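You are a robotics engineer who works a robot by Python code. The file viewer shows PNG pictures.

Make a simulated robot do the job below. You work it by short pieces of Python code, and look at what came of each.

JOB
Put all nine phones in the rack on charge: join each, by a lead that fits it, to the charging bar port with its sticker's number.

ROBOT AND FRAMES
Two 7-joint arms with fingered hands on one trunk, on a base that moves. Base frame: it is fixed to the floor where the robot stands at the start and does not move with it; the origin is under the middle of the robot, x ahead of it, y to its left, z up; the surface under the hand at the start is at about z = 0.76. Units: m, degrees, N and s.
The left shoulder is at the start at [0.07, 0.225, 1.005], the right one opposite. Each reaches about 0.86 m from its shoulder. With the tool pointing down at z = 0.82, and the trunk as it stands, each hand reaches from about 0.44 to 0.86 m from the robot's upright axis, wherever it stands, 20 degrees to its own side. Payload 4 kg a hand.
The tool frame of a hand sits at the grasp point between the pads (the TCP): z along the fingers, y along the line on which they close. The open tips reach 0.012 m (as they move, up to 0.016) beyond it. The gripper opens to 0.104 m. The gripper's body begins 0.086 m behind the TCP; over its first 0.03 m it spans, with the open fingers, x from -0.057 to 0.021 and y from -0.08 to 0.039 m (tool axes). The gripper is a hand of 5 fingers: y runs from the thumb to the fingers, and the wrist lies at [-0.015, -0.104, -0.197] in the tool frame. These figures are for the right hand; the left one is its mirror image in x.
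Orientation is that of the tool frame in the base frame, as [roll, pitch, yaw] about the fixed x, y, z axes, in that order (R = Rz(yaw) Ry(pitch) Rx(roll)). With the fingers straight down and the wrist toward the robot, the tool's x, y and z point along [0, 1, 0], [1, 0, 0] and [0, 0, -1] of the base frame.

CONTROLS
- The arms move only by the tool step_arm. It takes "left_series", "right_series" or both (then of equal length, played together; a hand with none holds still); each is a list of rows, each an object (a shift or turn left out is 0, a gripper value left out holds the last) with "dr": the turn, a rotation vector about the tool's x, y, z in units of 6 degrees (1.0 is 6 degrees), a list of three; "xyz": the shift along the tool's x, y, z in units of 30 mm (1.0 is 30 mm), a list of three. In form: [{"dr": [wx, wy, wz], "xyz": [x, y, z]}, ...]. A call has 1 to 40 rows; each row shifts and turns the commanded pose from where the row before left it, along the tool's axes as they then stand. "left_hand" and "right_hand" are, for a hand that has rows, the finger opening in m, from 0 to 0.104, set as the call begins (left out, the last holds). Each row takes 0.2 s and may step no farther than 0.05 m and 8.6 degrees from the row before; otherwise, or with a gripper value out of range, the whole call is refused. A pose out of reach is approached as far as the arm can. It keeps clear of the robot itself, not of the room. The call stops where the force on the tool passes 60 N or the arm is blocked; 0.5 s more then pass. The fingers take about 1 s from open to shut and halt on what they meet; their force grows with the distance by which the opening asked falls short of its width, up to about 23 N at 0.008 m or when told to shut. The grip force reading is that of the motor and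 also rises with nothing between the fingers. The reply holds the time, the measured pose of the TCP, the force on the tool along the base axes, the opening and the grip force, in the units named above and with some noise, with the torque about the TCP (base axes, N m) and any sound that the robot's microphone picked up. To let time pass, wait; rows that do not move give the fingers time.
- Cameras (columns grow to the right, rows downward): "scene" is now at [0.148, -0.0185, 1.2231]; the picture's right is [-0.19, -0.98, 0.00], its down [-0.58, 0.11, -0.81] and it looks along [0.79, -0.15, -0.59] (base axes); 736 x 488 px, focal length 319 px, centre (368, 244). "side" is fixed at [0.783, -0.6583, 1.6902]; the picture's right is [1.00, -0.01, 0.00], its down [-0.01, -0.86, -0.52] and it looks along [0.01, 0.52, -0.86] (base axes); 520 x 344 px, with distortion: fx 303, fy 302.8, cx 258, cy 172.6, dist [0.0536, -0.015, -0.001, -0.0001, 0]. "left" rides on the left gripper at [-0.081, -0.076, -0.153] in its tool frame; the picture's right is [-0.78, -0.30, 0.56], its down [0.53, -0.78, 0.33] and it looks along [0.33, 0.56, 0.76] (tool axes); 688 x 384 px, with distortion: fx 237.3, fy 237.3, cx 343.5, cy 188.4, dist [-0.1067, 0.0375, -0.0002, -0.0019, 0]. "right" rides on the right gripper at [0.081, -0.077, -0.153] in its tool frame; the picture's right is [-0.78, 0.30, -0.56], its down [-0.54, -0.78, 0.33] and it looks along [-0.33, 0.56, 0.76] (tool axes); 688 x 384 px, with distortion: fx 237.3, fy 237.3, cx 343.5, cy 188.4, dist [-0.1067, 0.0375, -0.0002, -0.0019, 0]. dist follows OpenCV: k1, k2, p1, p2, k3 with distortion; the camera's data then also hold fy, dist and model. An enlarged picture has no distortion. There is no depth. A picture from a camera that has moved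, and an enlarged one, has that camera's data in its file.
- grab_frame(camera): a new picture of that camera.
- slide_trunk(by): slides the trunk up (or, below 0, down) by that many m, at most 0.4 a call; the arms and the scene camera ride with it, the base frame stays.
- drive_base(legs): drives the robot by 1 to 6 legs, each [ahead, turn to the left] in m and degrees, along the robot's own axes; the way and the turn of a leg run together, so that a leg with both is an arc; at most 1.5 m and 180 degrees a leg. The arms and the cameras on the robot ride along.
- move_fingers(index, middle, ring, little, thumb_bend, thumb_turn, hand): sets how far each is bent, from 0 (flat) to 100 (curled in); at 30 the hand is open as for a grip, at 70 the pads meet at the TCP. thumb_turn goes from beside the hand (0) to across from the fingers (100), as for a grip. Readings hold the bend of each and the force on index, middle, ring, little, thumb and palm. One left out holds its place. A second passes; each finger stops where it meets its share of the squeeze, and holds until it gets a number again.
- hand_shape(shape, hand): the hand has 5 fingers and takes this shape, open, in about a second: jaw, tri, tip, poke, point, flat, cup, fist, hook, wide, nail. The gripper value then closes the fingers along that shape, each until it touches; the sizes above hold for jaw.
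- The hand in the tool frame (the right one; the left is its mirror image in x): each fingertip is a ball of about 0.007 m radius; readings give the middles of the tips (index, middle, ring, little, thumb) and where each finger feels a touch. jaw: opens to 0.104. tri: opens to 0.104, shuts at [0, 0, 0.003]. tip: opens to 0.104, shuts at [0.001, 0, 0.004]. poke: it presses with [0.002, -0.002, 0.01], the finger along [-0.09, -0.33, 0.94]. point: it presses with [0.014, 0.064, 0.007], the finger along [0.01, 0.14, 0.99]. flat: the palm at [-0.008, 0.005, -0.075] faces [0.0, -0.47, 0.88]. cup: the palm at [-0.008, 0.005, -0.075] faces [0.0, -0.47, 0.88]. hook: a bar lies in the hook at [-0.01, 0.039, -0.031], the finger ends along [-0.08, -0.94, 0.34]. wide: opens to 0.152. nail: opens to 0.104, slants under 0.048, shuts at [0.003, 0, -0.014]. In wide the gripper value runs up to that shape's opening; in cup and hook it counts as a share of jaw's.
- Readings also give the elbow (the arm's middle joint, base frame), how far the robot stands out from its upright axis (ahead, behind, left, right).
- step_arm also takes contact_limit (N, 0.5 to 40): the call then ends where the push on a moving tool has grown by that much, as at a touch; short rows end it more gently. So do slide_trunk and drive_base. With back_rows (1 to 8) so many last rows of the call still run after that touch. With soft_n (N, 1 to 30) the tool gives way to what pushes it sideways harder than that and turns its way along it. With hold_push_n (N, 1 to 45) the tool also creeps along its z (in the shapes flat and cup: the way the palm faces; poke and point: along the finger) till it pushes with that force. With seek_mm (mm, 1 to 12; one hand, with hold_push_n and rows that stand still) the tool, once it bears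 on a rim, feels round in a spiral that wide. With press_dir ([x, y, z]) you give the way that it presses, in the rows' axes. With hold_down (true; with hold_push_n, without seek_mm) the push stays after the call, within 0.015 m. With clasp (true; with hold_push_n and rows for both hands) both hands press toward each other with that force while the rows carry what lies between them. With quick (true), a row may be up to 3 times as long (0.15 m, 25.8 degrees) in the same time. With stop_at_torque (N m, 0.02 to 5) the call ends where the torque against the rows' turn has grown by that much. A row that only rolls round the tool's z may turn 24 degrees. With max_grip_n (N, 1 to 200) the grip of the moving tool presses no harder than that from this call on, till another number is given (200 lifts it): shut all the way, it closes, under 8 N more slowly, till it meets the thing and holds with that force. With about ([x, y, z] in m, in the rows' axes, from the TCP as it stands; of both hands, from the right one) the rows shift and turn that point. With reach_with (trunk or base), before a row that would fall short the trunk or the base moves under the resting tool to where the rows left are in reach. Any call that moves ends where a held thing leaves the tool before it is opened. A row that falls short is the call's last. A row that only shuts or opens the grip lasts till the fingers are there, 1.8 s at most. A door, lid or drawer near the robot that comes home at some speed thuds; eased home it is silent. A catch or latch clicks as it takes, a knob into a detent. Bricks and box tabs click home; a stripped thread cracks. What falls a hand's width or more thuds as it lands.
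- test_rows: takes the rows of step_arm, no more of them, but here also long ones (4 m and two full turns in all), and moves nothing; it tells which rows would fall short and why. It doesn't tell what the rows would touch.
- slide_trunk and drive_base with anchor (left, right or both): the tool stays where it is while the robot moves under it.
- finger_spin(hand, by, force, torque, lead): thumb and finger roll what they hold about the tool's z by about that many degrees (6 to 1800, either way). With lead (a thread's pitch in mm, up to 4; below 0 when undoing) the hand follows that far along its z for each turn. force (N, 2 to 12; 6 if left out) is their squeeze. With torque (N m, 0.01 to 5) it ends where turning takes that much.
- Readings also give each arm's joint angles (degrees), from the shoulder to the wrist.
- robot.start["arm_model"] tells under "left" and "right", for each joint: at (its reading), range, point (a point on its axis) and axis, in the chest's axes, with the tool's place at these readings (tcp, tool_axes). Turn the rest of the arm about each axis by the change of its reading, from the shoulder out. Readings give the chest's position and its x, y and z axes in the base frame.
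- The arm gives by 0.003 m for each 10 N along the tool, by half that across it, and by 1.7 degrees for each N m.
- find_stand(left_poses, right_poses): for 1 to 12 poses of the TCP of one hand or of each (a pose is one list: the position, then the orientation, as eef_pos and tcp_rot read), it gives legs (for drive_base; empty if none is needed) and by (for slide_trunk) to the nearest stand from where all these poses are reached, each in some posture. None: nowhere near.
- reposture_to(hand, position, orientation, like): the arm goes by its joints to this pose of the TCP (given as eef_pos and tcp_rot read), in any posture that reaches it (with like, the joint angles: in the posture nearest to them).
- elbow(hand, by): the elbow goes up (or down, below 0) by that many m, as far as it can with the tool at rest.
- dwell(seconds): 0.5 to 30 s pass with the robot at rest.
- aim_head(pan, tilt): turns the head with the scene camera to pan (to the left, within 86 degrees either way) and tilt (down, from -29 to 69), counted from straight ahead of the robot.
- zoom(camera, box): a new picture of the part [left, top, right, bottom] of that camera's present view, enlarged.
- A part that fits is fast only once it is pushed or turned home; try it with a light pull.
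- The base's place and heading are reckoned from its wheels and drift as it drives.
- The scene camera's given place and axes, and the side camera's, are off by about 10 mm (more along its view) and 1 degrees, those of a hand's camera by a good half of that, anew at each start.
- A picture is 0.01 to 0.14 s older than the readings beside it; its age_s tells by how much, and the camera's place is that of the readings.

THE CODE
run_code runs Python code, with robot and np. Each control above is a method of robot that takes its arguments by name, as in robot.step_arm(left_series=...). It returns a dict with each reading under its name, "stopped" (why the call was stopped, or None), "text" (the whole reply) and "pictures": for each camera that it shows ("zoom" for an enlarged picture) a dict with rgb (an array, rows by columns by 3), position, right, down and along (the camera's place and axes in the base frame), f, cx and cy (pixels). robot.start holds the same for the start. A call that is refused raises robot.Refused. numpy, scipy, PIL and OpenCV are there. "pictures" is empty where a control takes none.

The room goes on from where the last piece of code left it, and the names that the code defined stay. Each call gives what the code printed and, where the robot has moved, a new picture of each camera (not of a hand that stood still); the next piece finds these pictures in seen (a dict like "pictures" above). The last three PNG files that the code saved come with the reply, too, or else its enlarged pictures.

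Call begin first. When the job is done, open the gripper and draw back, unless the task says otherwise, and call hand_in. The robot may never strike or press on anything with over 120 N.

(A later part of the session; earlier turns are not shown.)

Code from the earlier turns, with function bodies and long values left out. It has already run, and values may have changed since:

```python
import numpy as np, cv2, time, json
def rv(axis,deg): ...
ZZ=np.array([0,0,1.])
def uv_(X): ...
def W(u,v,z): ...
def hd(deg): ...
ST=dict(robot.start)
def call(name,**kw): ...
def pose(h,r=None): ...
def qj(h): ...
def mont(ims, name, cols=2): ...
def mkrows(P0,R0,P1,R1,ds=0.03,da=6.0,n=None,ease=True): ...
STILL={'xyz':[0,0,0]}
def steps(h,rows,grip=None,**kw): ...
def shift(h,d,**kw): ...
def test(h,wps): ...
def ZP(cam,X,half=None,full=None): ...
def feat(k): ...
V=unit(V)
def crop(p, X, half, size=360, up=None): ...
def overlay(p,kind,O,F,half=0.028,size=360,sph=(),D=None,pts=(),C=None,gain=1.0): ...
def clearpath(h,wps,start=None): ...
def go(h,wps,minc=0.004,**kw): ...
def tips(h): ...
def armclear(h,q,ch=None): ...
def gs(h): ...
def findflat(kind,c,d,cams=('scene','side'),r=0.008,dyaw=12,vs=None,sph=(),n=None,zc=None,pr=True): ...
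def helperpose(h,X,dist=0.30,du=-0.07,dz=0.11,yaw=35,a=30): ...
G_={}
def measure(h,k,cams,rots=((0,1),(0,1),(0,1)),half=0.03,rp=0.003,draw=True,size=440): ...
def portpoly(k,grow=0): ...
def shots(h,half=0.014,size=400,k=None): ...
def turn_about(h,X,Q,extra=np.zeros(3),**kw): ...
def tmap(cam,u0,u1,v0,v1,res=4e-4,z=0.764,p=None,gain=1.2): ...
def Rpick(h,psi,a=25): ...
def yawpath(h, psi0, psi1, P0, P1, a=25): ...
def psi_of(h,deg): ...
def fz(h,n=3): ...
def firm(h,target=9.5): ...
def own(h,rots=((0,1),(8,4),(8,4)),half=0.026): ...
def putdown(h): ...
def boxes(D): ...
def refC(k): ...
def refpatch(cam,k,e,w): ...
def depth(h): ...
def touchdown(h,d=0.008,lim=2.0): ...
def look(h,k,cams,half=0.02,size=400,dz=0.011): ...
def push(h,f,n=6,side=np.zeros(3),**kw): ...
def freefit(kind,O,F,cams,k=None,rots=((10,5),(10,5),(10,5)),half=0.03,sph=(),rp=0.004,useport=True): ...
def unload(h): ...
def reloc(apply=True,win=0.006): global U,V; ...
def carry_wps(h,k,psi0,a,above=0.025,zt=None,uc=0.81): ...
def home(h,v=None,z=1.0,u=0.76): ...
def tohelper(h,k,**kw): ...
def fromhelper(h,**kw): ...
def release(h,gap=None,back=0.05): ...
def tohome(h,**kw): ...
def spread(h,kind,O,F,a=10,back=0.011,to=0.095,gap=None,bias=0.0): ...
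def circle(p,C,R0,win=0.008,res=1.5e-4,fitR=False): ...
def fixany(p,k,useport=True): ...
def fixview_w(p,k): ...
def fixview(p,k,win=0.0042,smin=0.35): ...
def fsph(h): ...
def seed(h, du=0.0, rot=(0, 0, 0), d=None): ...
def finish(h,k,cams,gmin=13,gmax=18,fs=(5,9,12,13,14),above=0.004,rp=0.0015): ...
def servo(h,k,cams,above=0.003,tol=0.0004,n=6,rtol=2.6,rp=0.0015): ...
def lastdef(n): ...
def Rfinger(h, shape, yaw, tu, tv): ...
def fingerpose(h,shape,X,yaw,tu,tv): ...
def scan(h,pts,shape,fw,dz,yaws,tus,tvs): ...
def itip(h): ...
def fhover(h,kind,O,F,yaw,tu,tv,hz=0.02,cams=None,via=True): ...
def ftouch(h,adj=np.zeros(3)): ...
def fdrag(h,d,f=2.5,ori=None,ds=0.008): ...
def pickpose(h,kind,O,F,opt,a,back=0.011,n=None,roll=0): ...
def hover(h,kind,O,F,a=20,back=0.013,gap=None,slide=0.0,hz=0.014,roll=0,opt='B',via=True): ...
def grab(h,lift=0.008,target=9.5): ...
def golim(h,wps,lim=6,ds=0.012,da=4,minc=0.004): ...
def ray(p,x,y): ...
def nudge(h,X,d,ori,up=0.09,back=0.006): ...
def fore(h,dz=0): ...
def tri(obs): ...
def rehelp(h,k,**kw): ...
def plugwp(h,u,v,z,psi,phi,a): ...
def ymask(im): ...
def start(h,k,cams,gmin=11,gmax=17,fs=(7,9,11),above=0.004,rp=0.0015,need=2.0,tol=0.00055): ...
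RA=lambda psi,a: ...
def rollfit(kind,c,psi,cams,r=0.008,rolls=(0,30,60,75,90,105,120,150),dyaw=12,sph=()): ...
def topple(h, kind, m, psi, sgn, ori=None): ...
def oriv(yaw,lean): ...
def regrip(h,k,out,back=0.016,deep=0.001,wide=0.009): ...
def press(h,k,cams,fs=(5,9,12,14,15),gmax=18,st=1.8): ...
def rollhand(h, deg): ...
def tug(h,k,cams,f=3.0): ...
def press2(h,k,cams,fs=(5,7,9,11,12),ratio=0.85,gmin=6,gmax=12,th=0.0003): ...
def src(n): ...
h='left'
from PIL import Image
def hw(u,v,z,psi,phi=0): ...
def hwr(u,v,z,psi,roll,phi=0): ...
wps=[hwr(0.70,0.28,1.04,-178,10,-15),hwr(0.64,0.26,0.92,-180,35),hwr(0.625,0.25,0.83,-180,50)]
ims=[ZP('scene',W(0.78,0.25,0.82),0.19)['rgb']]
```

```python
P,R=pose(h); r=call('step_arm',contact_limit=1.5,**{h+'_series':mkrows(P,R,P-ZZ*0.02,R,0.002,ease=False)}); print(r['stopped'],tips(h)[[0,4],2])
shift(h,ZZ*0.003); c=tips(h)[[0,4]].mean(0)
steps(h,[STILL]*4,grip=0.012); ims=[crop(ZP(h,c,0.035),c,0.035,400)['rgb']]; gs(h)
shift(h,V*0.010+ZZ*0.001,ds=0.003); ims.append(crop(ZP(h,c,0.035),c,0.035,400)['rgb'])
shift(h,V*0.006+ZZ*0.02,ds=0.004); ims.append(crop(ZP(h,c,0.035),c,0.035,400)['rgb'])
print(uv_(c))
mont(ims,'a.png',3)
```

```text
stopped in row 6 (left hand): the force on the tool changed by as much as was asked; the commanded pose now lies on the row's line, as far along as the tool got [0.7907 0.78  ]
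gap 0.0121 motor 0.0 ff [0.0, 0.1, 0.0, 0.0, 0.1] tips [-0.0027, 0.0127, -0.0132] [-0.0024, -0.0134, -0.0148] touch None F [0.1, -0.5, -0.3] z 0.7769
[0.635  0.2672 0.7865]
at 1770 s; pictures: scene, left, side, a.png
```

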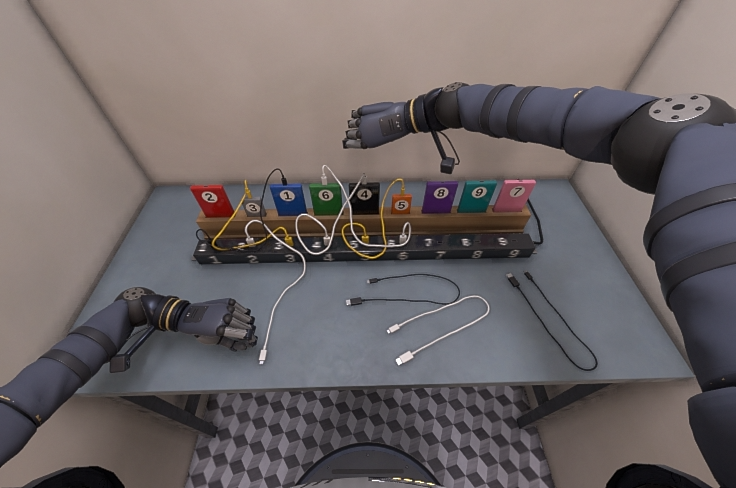

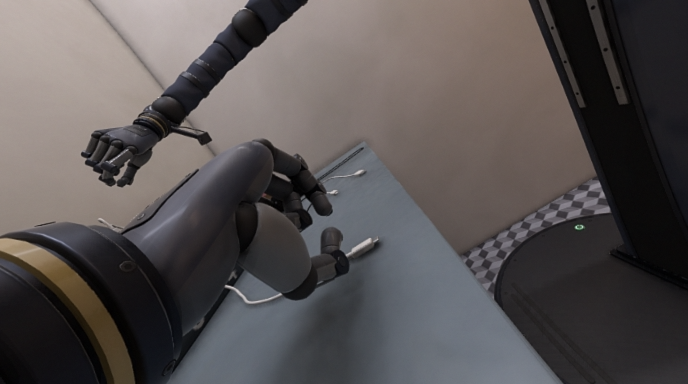

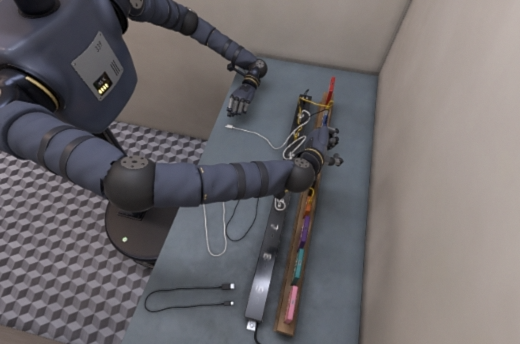

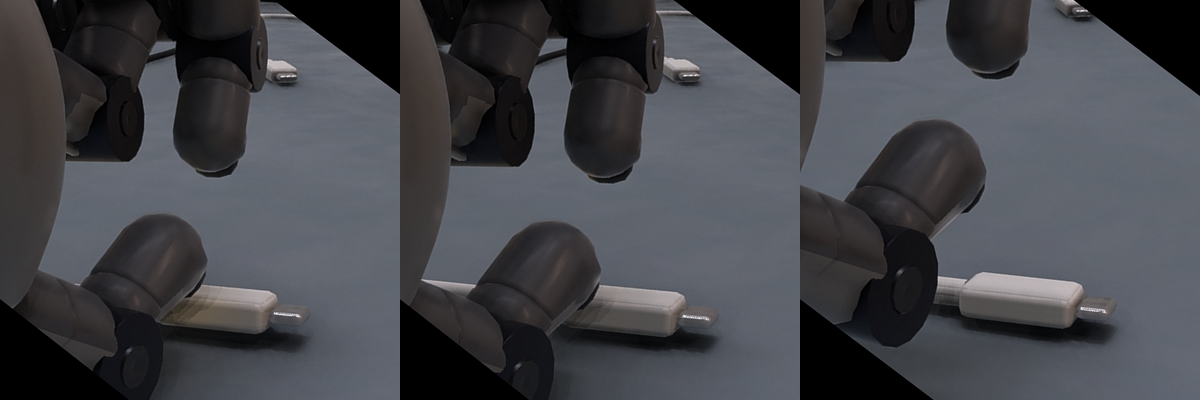

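```python
go(h,[(W(0.65,0.28,0.87),Rpick(h,-185,0))],ds=0.015)
O,F,vs=findflat('C',W(0.625,0.255,0),hd(172),cams=('scene','side','left'),r=0.015,dyaw=16,sph=fsph(h))
ims=[overlay(p,'C',O,F,0.035,400) for p in vs]
mont(ims,'a.png',3)
```

```text
C score 0.61 mid [0.6328 0.262  0.7629] hd 179.1 [(124, 0.47), (137, 0.63), (123, 0.93)]
at 1773 s; pictures: scene, left, side, a.png
```

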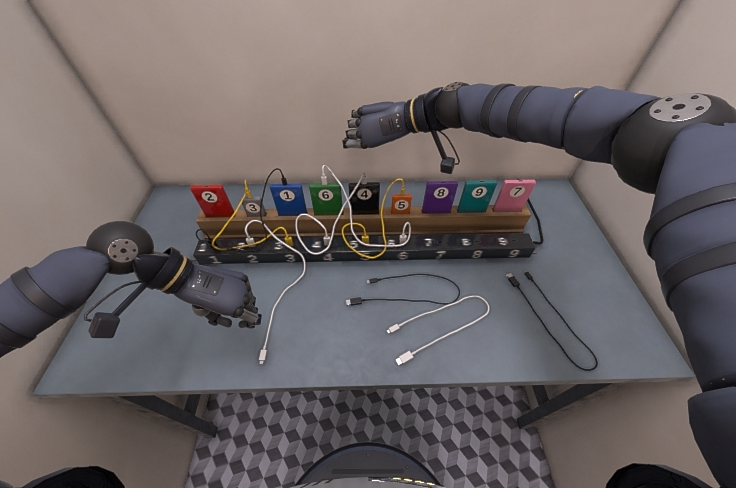

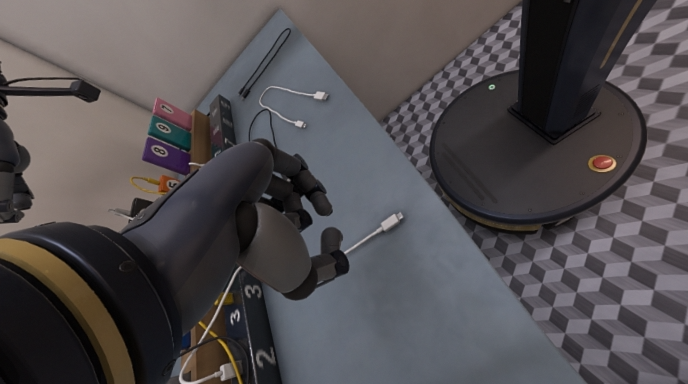

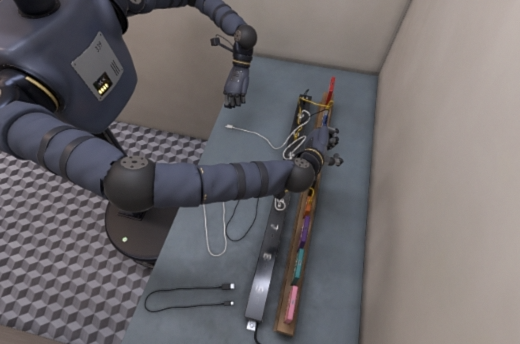

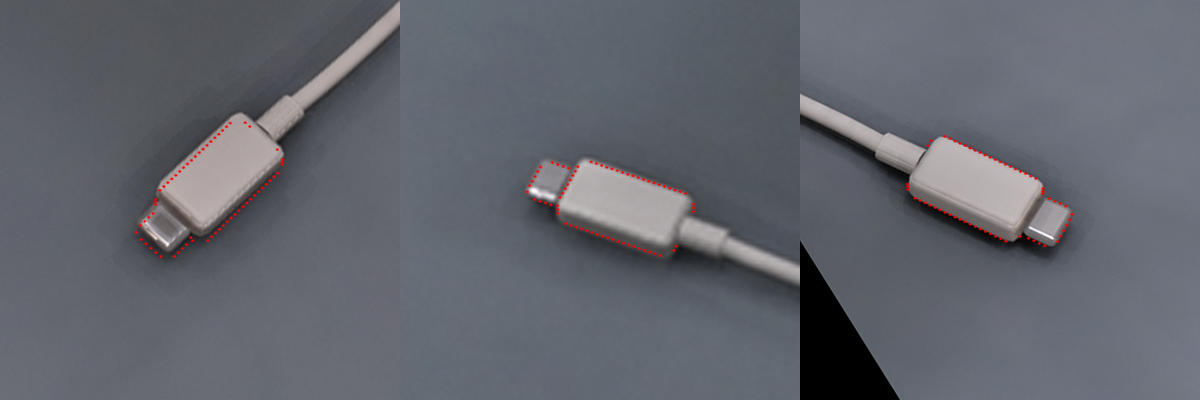

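```python
ims=hover(h,'C',O,F,a=0,back=0.013)
ims+=grab(h,target=7)
mont(ims,'a.png',3)
```

```text
C score 0.75 mid [0.6339 0.2596 0.7624] hd 179.7 [(111, 1.0)]
touch True tip z [0.767  0.7682] [0.8, 0.1, 0.1, 0.0, 0.1, 0.0] F [-0.4, 0.5, 1.3]
gap 0.009 motor 5.0 ff [7.2, 0.0, 0.1, 0.1, 4.2] tips [-0.0025, 0.0099, -0.0136] [-0.0032, -0.0127, -0.0164] touch ([-0.0032, 0.0102, -0.0101], [-0.0017, -0.0072, -0.0136]) F [0.4, -0.3, 2.8] z 0.7536
gap 0.0084 motor 5.4 ff [3.5, 0.0, 0.1, 0.0, 3.6] tips [-0.0025, 0.0099, -0.0136] [-0.0025, -0.013, -0.016] touch ([-0.0026, 0.0046, -0.0119], [-0.0004, -0.0069, -0.012]) F [-0.3, -0.6, -0.8] z 0.7592
max_grip 6.5 gap 0.0065 motor 6.3 ff [5.8, 0.0, 0.0, 0.0, 5.6] tips [-0.0029, 0.0098, -0.0129] [-0.0029, -0.0127, -0.0145] touch ([-0.0018, 0.0053, -0.0104], [-0.001, -0.0085, -0.0107]) F [-0.3, 0.3, 0.5] z 0.7594
own [(78, 1.0)] pinch [-14.5   1.5   5.7] tilt a -1.0 skew -3.1 roll 1.9
at 1782 s; pictures: scene, left, side, a.png
```

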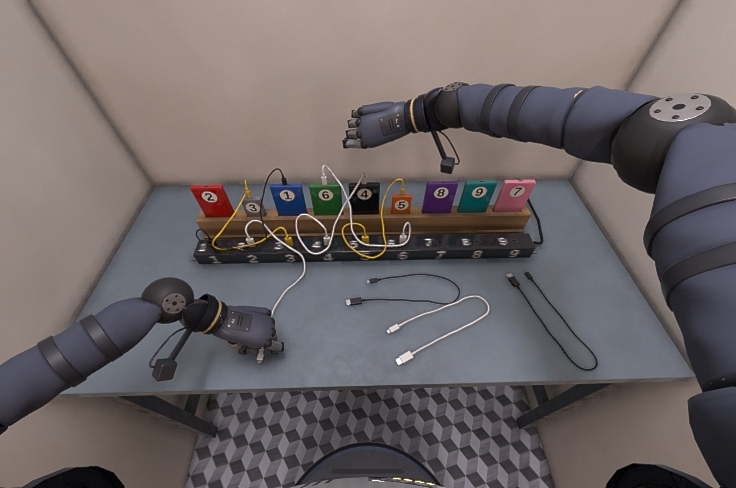

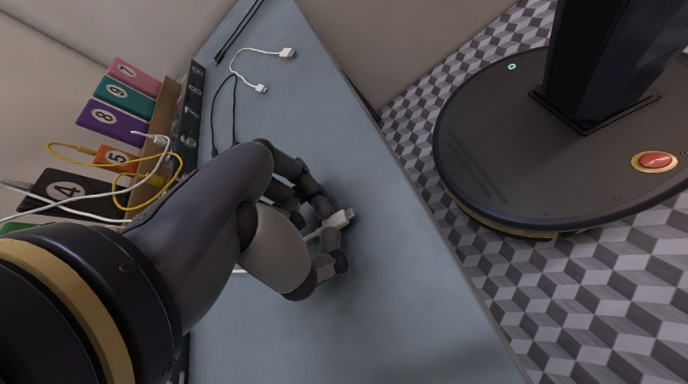

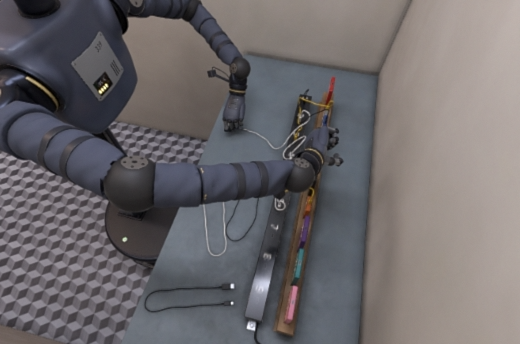

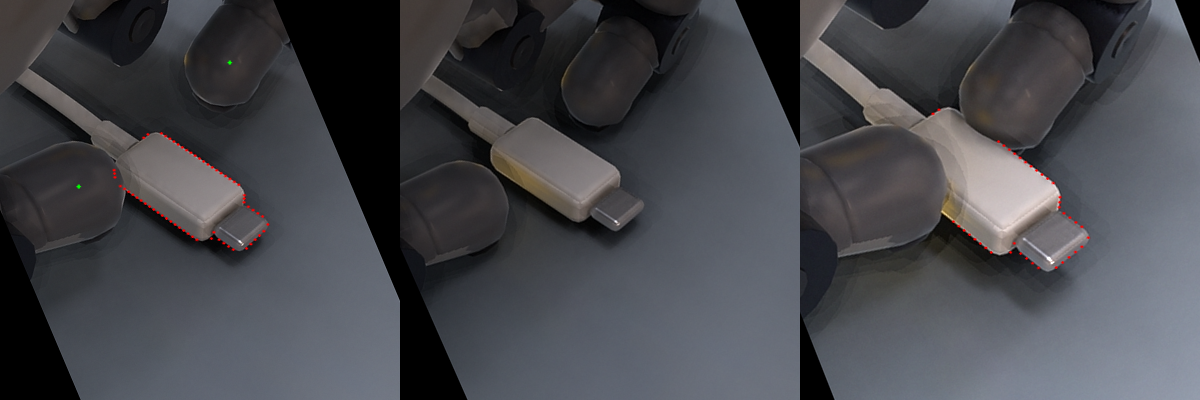

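```python
k=('p',2); C=feat(k)[0]; c=uv_(C); print(c)
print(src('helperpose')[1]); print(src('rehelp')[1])
print(uv_(pose('right')[0]), uv_(pose('right')[0]+pose('right')[1]@np.array([0.081,-0.077,-0.153])), np.round([uv_(t) for t in tips('right')],3))
Ph,Rh=helperpose('right',C,du=-0.04,dz=0.125,dist=0.42,yaw=30); print(uv_(Ph), test('right',[(Ph,Rh)]))
wps=[plugwp(h,0.65,0.27,0.84,-180,0,0),plugwp(h,0.72,0.31,0.96,-180,30,0),plugwp(h,0.82,0.37,1.02,-180,70,0),plugwp(h,0.92,0.41,1.0,-180,90,0),plugwp(h,c[0],c[1],c[2]+0.035,-180,90,0)]
print(test(h,wps),clearpath(h,wps))
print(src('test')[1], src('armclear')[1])
```

```text
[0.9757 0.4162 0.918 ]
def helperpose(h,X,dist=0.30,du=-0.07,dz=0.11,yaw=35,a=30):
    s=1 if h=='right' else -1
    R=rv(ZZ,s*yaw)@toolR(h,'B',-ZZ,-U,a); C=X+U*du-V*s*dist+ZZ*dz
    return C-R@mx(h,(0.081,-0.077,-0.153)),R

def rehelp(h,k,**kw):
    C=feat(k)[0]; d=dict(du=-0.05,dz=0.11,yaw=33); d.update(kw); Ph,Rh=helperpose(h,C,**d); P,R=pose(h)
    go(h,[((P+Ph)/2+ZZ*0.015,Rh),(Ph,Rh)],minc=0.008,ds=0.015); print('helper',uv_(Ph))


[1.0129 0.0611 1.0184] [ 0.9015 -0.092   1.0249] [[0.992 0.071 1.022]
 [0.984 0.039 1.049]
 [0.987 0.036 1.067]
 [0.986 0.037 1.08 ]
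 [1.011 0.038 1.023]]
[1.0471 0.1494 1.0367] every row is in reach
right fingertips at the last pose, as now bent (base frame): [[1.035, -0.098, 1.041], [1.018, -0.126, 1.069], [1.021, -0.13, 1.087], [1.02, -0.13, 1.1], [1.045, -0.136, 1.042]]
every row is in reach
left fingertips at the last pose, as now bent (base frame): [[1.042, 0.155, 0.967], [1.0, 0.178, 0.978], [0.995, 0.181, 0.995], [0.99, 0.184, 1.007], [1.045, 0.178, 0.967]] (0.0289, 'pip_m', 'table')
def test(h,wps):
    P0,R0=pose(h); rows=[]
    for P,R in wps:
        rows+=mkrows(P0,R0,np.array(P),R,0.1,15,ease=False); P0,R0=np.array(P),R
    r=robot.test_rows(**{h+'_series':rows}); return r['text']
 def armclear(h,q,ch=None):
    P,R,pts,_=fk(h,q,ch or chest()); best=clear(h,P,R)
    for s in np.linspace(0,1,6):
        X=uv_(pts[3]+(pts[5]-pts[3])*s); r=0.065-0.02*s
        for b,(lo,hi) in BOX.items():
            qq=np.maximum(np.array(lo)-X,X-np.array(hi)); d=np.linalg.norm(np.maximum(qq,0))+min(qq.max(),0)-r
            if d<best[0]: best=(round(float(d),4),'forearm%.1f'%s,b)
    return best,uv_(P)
at 1782 s; pictures: scene, side
```

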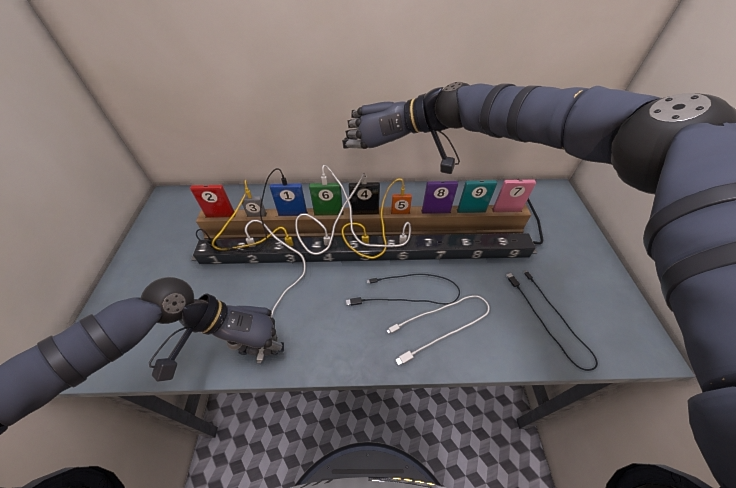

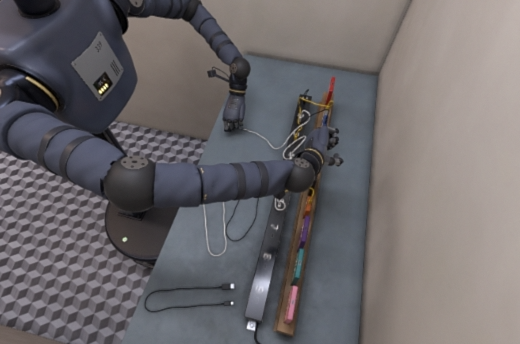

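```python
rehelp('right',k,du=-0.04,dz=0.125,dist=0.42,yaw=30)
go(h,wps[:2],ds=0.02); gs(h); print(uv_(ST['left_elbow']),armclear(h,qj(h)))
go(h,wps[2:3],ds=0.02); gs(h); print(uv_(ST['left_elbow']),armclear(h,qj(h)))
mont(own(h),'a.png',1)
```

```text
helper [1.0471 0.1494 1.0367]
gap 0.0068 motor 6.7 ff [6.6, 0.0, 0.1, 0.0, 6.6] tips [-0.0029, 0.0092, -0.0132] [-0.0029, -0.0127, -0.0145] touch ([-0.0005, 0.0047, -0.0102], [-0.0021, -0.0087, -0.0122]) F [-0.3, 0.0, 0.3] z 0.9611
[0.4022 0.5919 1.1203] ((0.0211, 'forearm0.0', 'wallL'), array([0.7411, 0.3081, 0.9607]))
gap 0.0069 motor 6.5 ff [6.1, 0.1, 0.0, 0.0, 6.1] tips [-0.0045, 0.0088, -0.014] [-0.0022, -0.0138, -0.0157] touch ([-0.0007, 0.0037, -0.0108], [-0.0009, -0.0087, -0.0115]) F [-0.2, 0.3, 0.2] z 1.0324
[0.3737 0.6016 1.1394] ((0.0126, 'forearm0.0', 'wallL'), array([0.8328, 0.3667, 1.033 ]))
own [(88, 0.94)] pinch [-17.    1.    3.6] tilt a -2.3 skew -3.4 roll 3.8
at 1790 s; pictures: scene, right, left, side, a.png
```

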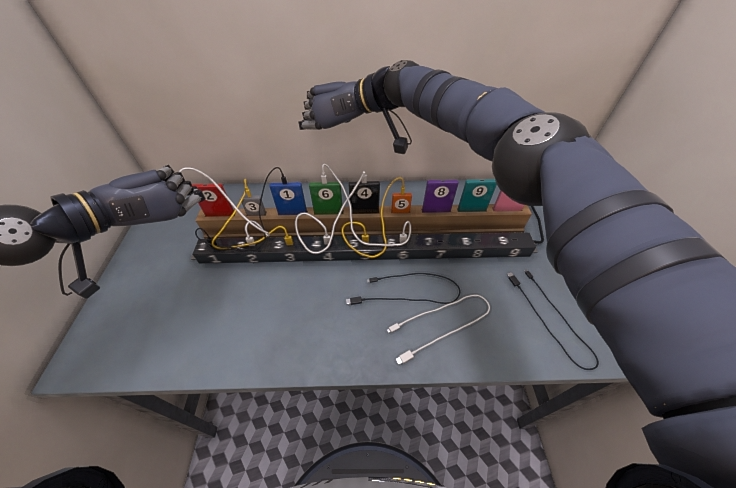

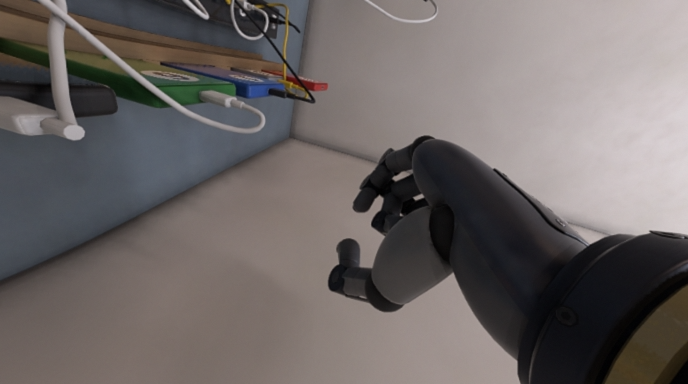

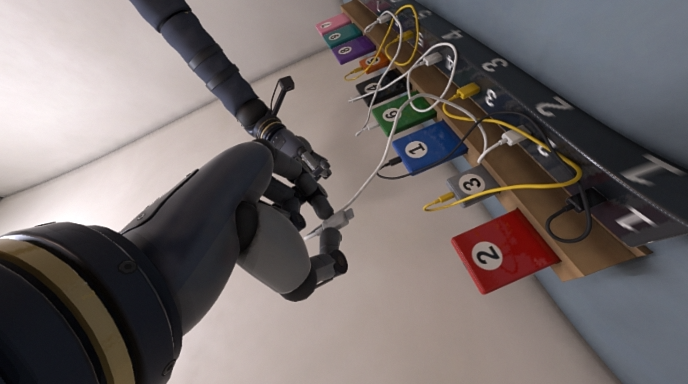

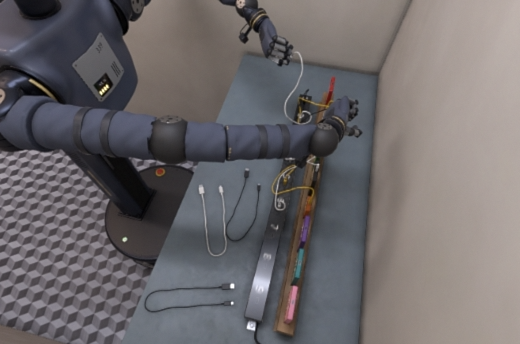

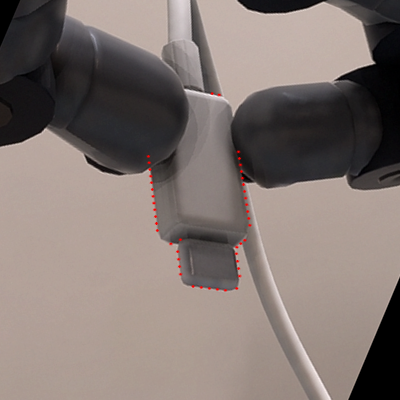

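```python
call('elbow',hand='left',by=-0.08); print(uv_(ST['left_elbow']),armclear(h,qj(h)))
wps=[plugwp(h,0.92,0.41,1.0,-180,90,0),plugwp(h,c[0],c[1],c[2]+0.035,-180,90,0)]
go(h,wps[:1],ds=0.015); print(uv_(ST['left_elbow']),armclear(h,qj(h)))
go(h,wps[1:],ds=0.012); print(uv_(ST['left_elbow']),armclear(h,qj(h))); gs(h)
cams=['left','right','side']
measure(h,k,cams,rots=((8,8),(8,4),(8,4)),rp=0.004)
mont(G_[h]['ims'],'a.png',3)
```

```text
[0.3653 0.5787 1.0678] ((0.0367, 'forearm0.0', 'wallL'), array([0.8326, 0.3671, 1.0324]))
[0.4316 0.489  0.9657] ((0.1123, 'pip_i', 'ph2'), array([0.9307, 0.4076, 1.0216]))
[0.4885 0.454  0.9582] ((0.0432, 'pip_i', 'ph2'), array([0.9864, 0.4145, 0.9734]))
gap 0.007 motor 6.3 ff [6.0, 0.1, 0.0, 0.0, 5.9] tips [-0.0045, 0.0088, -0.014] [-0.0036, -0.0134, -0.015] touch ([-0.0012, 0.0044, -0.0102], [-0.0018, -0.008, -0.0126]) F [0.1, 0.3, -0.6] z 0.9734
tip-port mm [ 3.28  0.53 30.17] rot uvz [1.9 1.5 3.4] [(76, 1.0), (87, 0.86), (73, 0.58)] [('stk', 1.0, [-0.2, -0.4, -0.6]), (0.87, [1.9, -0.7, -1.7]), (0.5, [0.2, -0.3, -0.4])] S [[0.1, -0.1], [0.1, 0.0], [-0.1, -0.1]] pinch [-15.3   1.4   6.8]
at 1796 s; pictures: scene, left, side, a.png
```

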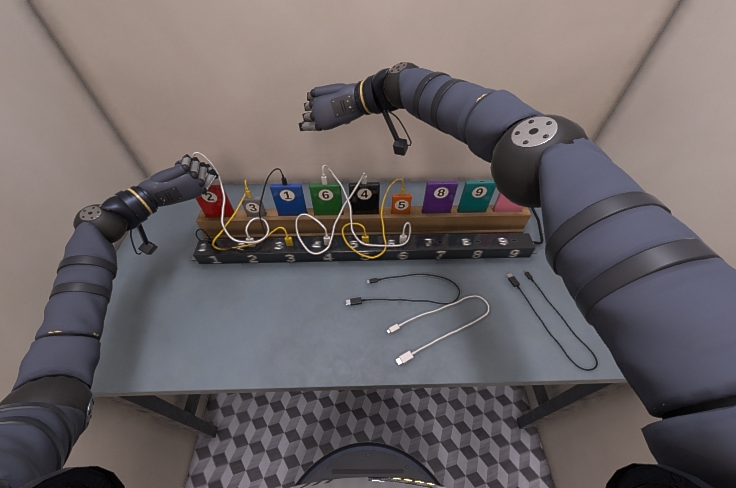

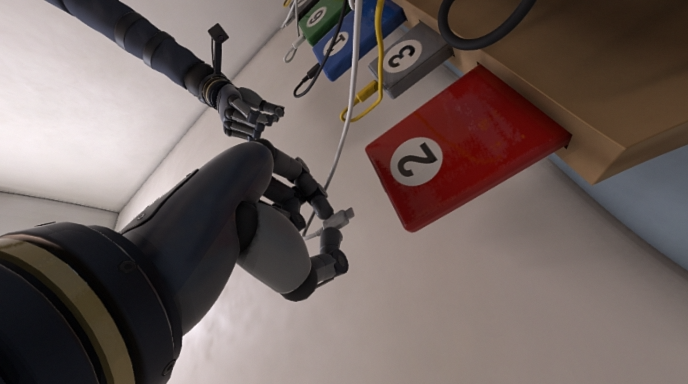

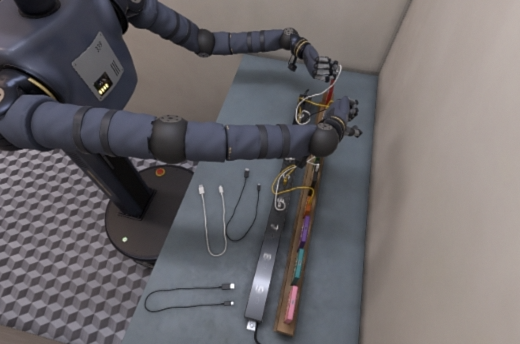

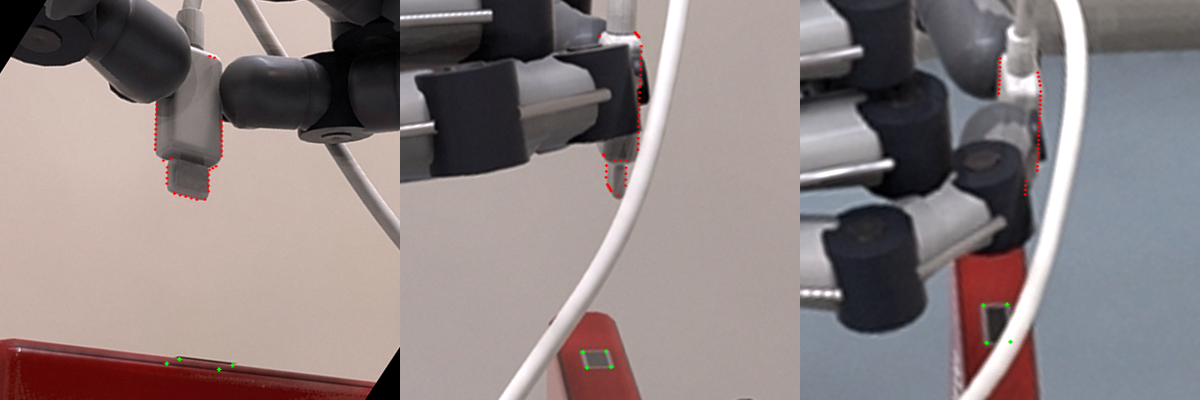

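```python
cams=['left','right']
e,w=servo(h,k,cams,0.004,rp=0.0015,tol=0.0005)
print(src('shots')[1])
mont(shots(h,k=k,size=350,half=0.016),'a.png',4)
```

```text
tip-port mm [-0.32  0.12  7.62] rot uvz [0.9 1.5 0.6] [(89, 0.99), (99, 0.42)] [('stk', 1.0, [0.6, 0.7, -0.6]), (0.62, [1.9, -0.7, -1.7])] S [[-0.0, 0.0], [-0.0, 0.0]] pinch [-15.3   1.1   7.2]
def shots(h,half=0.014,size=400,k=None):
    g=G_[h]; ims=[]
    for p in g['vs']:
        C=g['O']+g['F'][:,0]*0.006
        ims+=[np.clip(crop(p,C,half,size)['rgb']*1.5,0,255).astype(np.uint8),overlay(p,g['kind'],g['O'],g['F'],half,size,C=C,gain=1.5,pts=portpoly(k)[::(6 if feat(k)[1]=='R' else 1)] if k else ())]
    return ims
at 1797 s; pictures: scene, left, side, a.png
```

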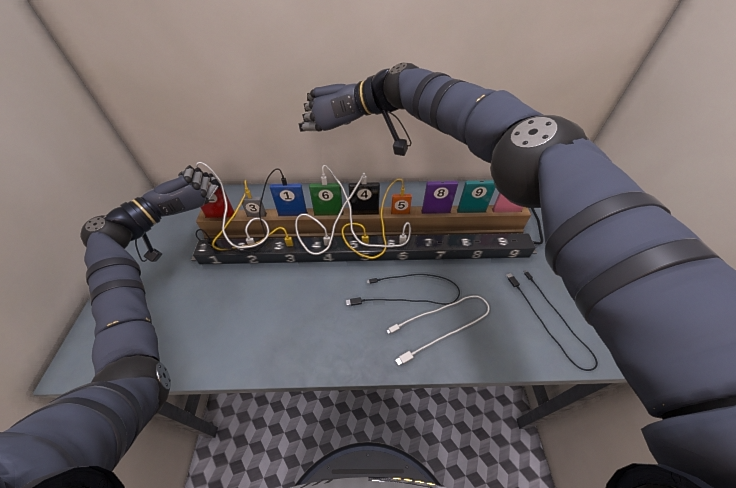

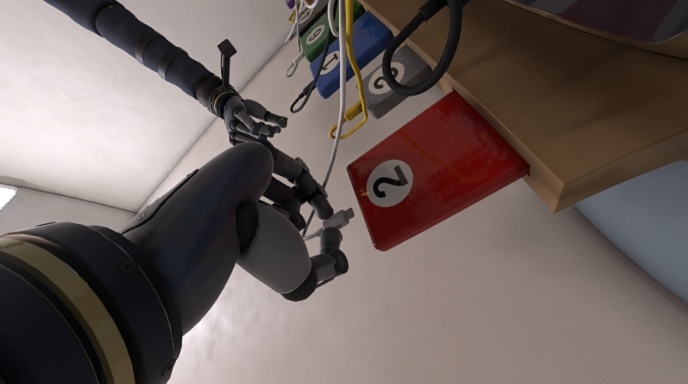

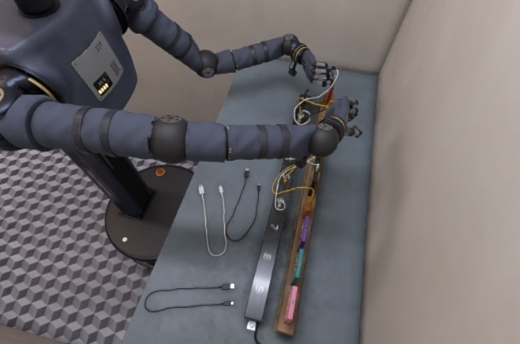

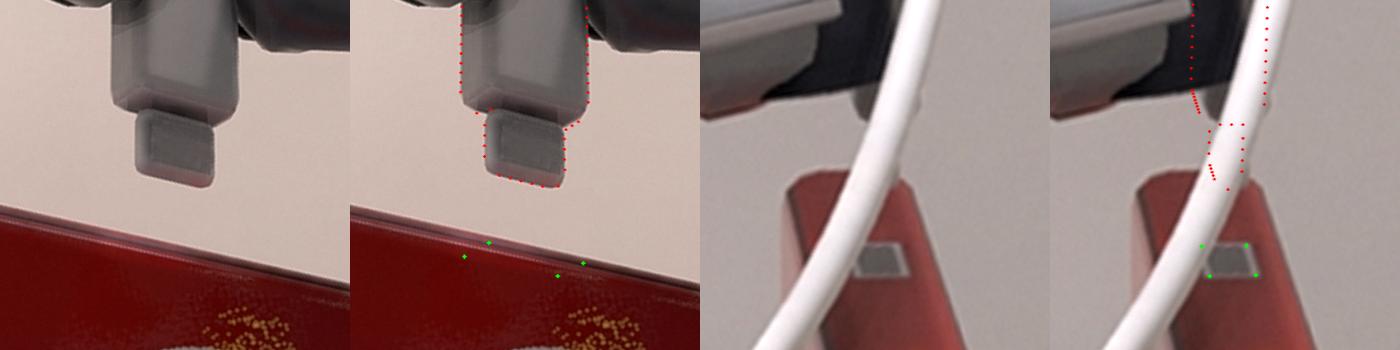

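```python
rehelp('right',k,du=-0.11,dz=0.115,dist=0.40,yaw=24)
measure(h,k,cams,rots=((4,4),(4,4),(8,4)),rp=0.003,draw=False)
mont(shots(h,k=k,size=350,half=0.016),'a.png',4)
```

```text
helper [0.9925 0.1569 1.0267]
tip-port mm [0.55 0.16 7.89] rot uvz [1.2 0.8 2.5] [(77, 1.0), (46, 0.78)] [('stk', 1.0, [0.6, 0.7, -0.6]), (0.47, [3.4, -1.1, -0.8])] S [[0.0, -0.0], [0.2, -0.1]] pinch [-15.1   0.5   8. ]
at 1799 s; pictures: scene, right, side, a.png
```

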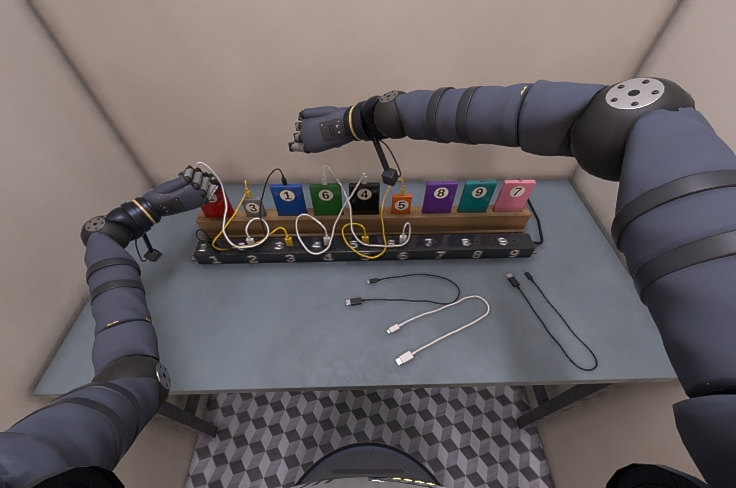

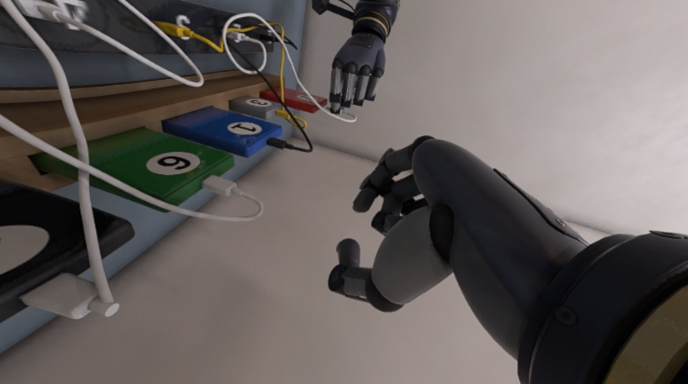

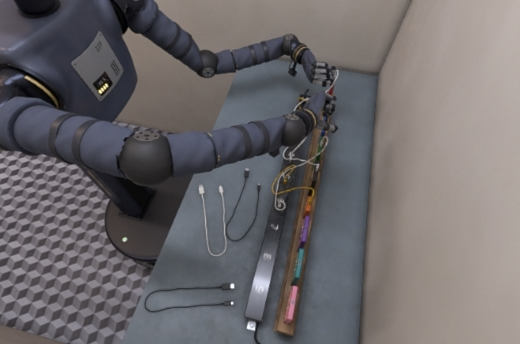

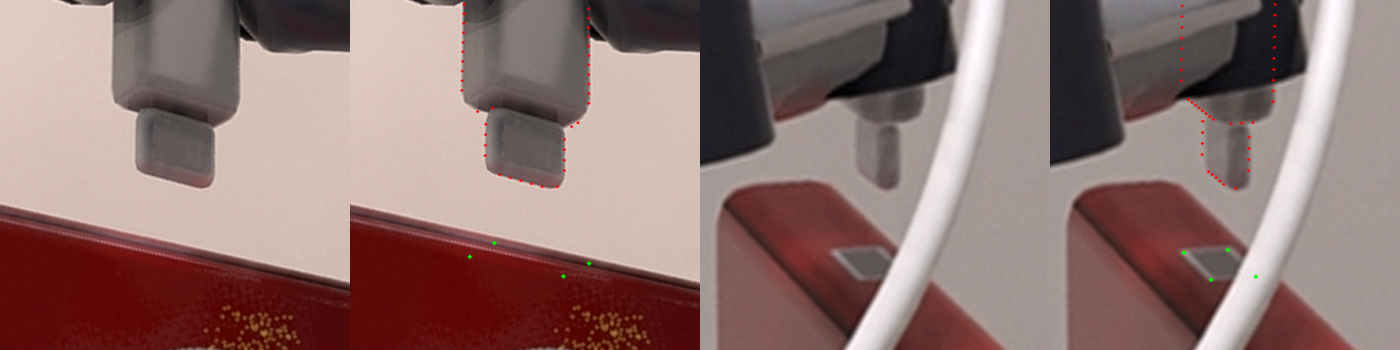

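```python
e,w=servo(h,k,cams,0.003,rp=0.0012,tol=0.0004,rtol=3.2)
mont(shots(h,k=k,size=350,half=0.014),'a.png',4)
```

```text
tip-port mm [-0.36  0.41  6.42] rot uvz [1.5 1.1 2.4] [(76, 1.0), (39, 0.97)] [('stk', 1.0, [-1.0, -1.3, 0.4]), (0.43, [3.5, -1.1, -0.7])] S [[0.0, -0.0], [0.3, -0.1]] pinch [-16.2   1.6   8.6]
tip-port mm [-0.52 -0.35  5.  ] rot uvz [2.1 1.9 3.2] [(96, 0.9), (42, 0.86)] [('stk', 1.0, [-0.6, -0.9, -0.3]), (0.47, [3.4, -1.1, -0.7])] S [[0.0, -0.0], [0.3, -0.1]] pinch [-15.1   2.6   8.5]
tip-port mm [-1.22 -1.2   3.59] rot uvz [1.  1.1 2.8] [(78, 1.0), (44, 0.98)] [('stk', 1.0, [0.2, 0.4, -0.1]), (0.48, [3.3, -1.1, -0.6])] S [[0.0, 0.0], [0.0, -0.0]] pinch [-15.4  -0.4   7. ]
tip-port mm [-0.61 -0.8   3.4 ] rot uvz [0.9 1.  3.7] [(77, 1.0), (37, 0.97)] [('stk', 0.99, [-0.1, -0.2, -0.4]), (0.45, [3.4, -1.1, -0.7])] S [[0.0, 0.0], [-0.0, 0.0]] pinch [-13.7   1.5   7.1]
tip-port mm [-0.47 -0.46  3.57] rot uvz [0.3 0.4 3.2] [(81, 0.99), (38, 0.79)] [('stk', 1.0, [-0.0, -0.2, -0.3]), (0.44, [3.4, -1.1, -0.7])] S [[0.0, -0.0], [0.1, -0.0]] pinch [-13.9   1.8   7. ]
tip-port mm [-1.03 -1.05  3.63] rot uvz [0.2 0.8 2.5] [(80, 0.99), (39, 0.97)] [('stk', 0.98, [0.0, 0.0, -0.1]), (0.38, [3.4, -1.1, -0.6])] S [[-0.0, 0.0], [-0.1, 0.0]] pinch [-14.1   1.5   6.9]
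NOT CONVERGED
at 1804 s; pictures: scene, left, side, a.png
```

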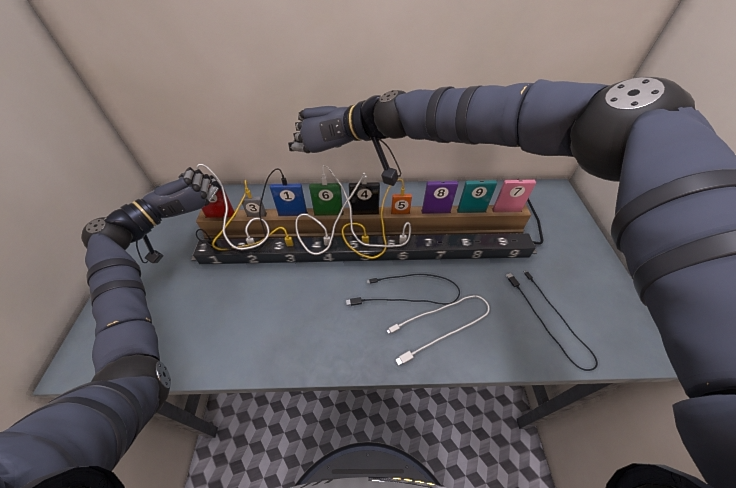

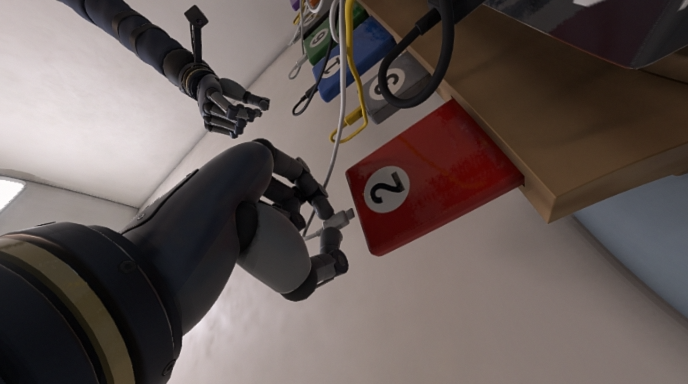

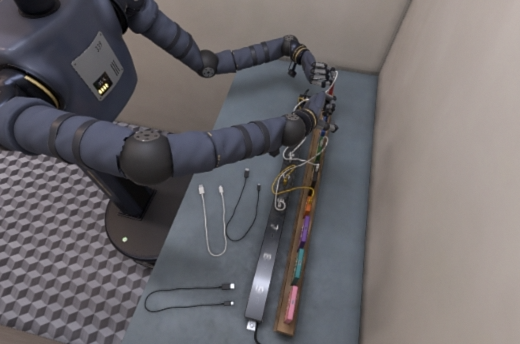

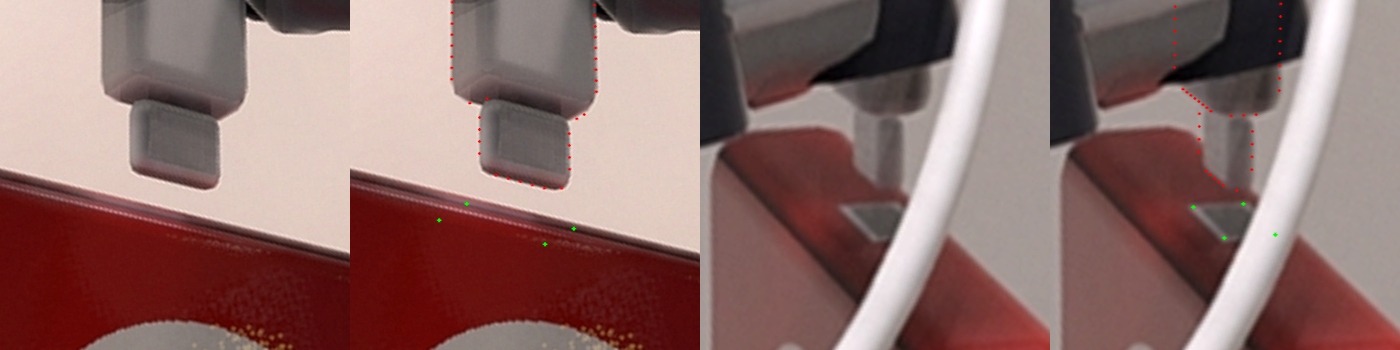

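```python
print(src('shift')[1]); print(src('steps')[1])
def fine(h,k,cams,n=5,tol=0.0004,gain=0.7):
    g=G_[h]
    for i in range(n):
        e,w=measure(h,k,cams,rots=((0,4),(0,4),(4,4)),draw=False,rp=0.0012)
        if np.hypot(e[0],e[1])<tol: break
        if i==n-1: break
        P0=pose(h)[0]; d=-gain*np.array([e[0],e[1],0]); shift(h,d); steps(h,[STILL]*2); print('   asked',np.round(uv_(d)*1000,2),'moved',np.round(uv_(pose(h)[0]-P0)*1000,2))
    g['ok']=bool(np.hypot(e[0],e[1])<0.0006); g['z0']=pose(h)[0][2]-e[2]
    return e,w
fine(h,k,cams)
mont(shots(h,k=k,size=350,half=0.014),'a.png',4)
```

```text
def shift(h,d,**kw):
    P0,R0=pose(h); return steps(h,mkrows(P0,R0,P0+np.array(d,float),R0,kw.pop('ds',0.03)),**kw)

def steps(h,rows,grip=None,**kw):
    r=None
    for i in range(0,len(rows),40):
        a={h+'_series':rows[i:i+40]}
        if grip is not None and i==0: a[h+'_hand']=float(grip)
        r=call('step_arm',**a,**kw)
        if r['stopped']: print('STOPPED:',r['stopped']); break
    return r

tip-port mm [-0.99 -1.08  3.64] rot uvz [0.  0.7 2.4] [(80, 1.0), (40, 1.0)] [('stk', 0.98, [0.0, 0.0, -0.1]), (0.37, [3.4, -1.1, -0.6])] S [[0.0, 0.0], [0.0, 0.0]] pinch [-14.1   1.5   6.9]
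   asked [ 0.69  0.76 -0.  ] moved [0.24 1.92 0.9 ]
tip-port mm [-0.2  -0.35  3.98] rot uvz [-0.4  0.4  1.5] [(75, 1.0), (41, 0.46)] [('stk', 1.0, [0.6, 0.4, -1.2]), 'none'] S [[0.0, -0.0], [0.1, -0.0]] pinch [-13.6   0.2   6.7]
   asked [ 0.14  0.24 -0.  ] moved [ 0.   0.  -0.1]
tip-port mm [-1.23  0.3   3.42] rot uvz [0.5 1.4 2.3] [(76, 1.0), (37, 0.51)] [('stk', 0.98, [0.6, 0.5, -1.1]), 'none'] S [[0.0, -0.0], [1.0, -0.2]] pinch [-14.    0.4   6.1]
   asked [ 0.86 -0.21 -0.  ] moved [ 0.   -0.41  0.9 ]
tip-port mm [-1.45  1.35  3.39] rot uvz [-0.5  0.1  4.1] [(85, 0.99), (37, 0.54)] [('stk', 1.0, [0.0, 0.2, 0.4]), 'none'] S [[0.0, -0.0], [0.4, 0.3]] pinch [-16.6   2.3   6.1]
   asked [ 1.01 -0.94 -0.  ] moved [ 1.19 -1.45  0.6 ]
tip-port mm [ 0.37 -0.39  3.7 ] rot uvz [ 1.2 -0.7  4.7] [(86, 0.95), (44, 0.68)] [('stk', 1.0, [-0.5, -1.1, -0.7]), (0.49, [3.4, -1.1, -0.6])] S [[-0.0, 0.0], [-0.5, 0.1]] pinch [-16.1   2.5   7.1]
at 1808 s; pictures: scene, side, a.png
```

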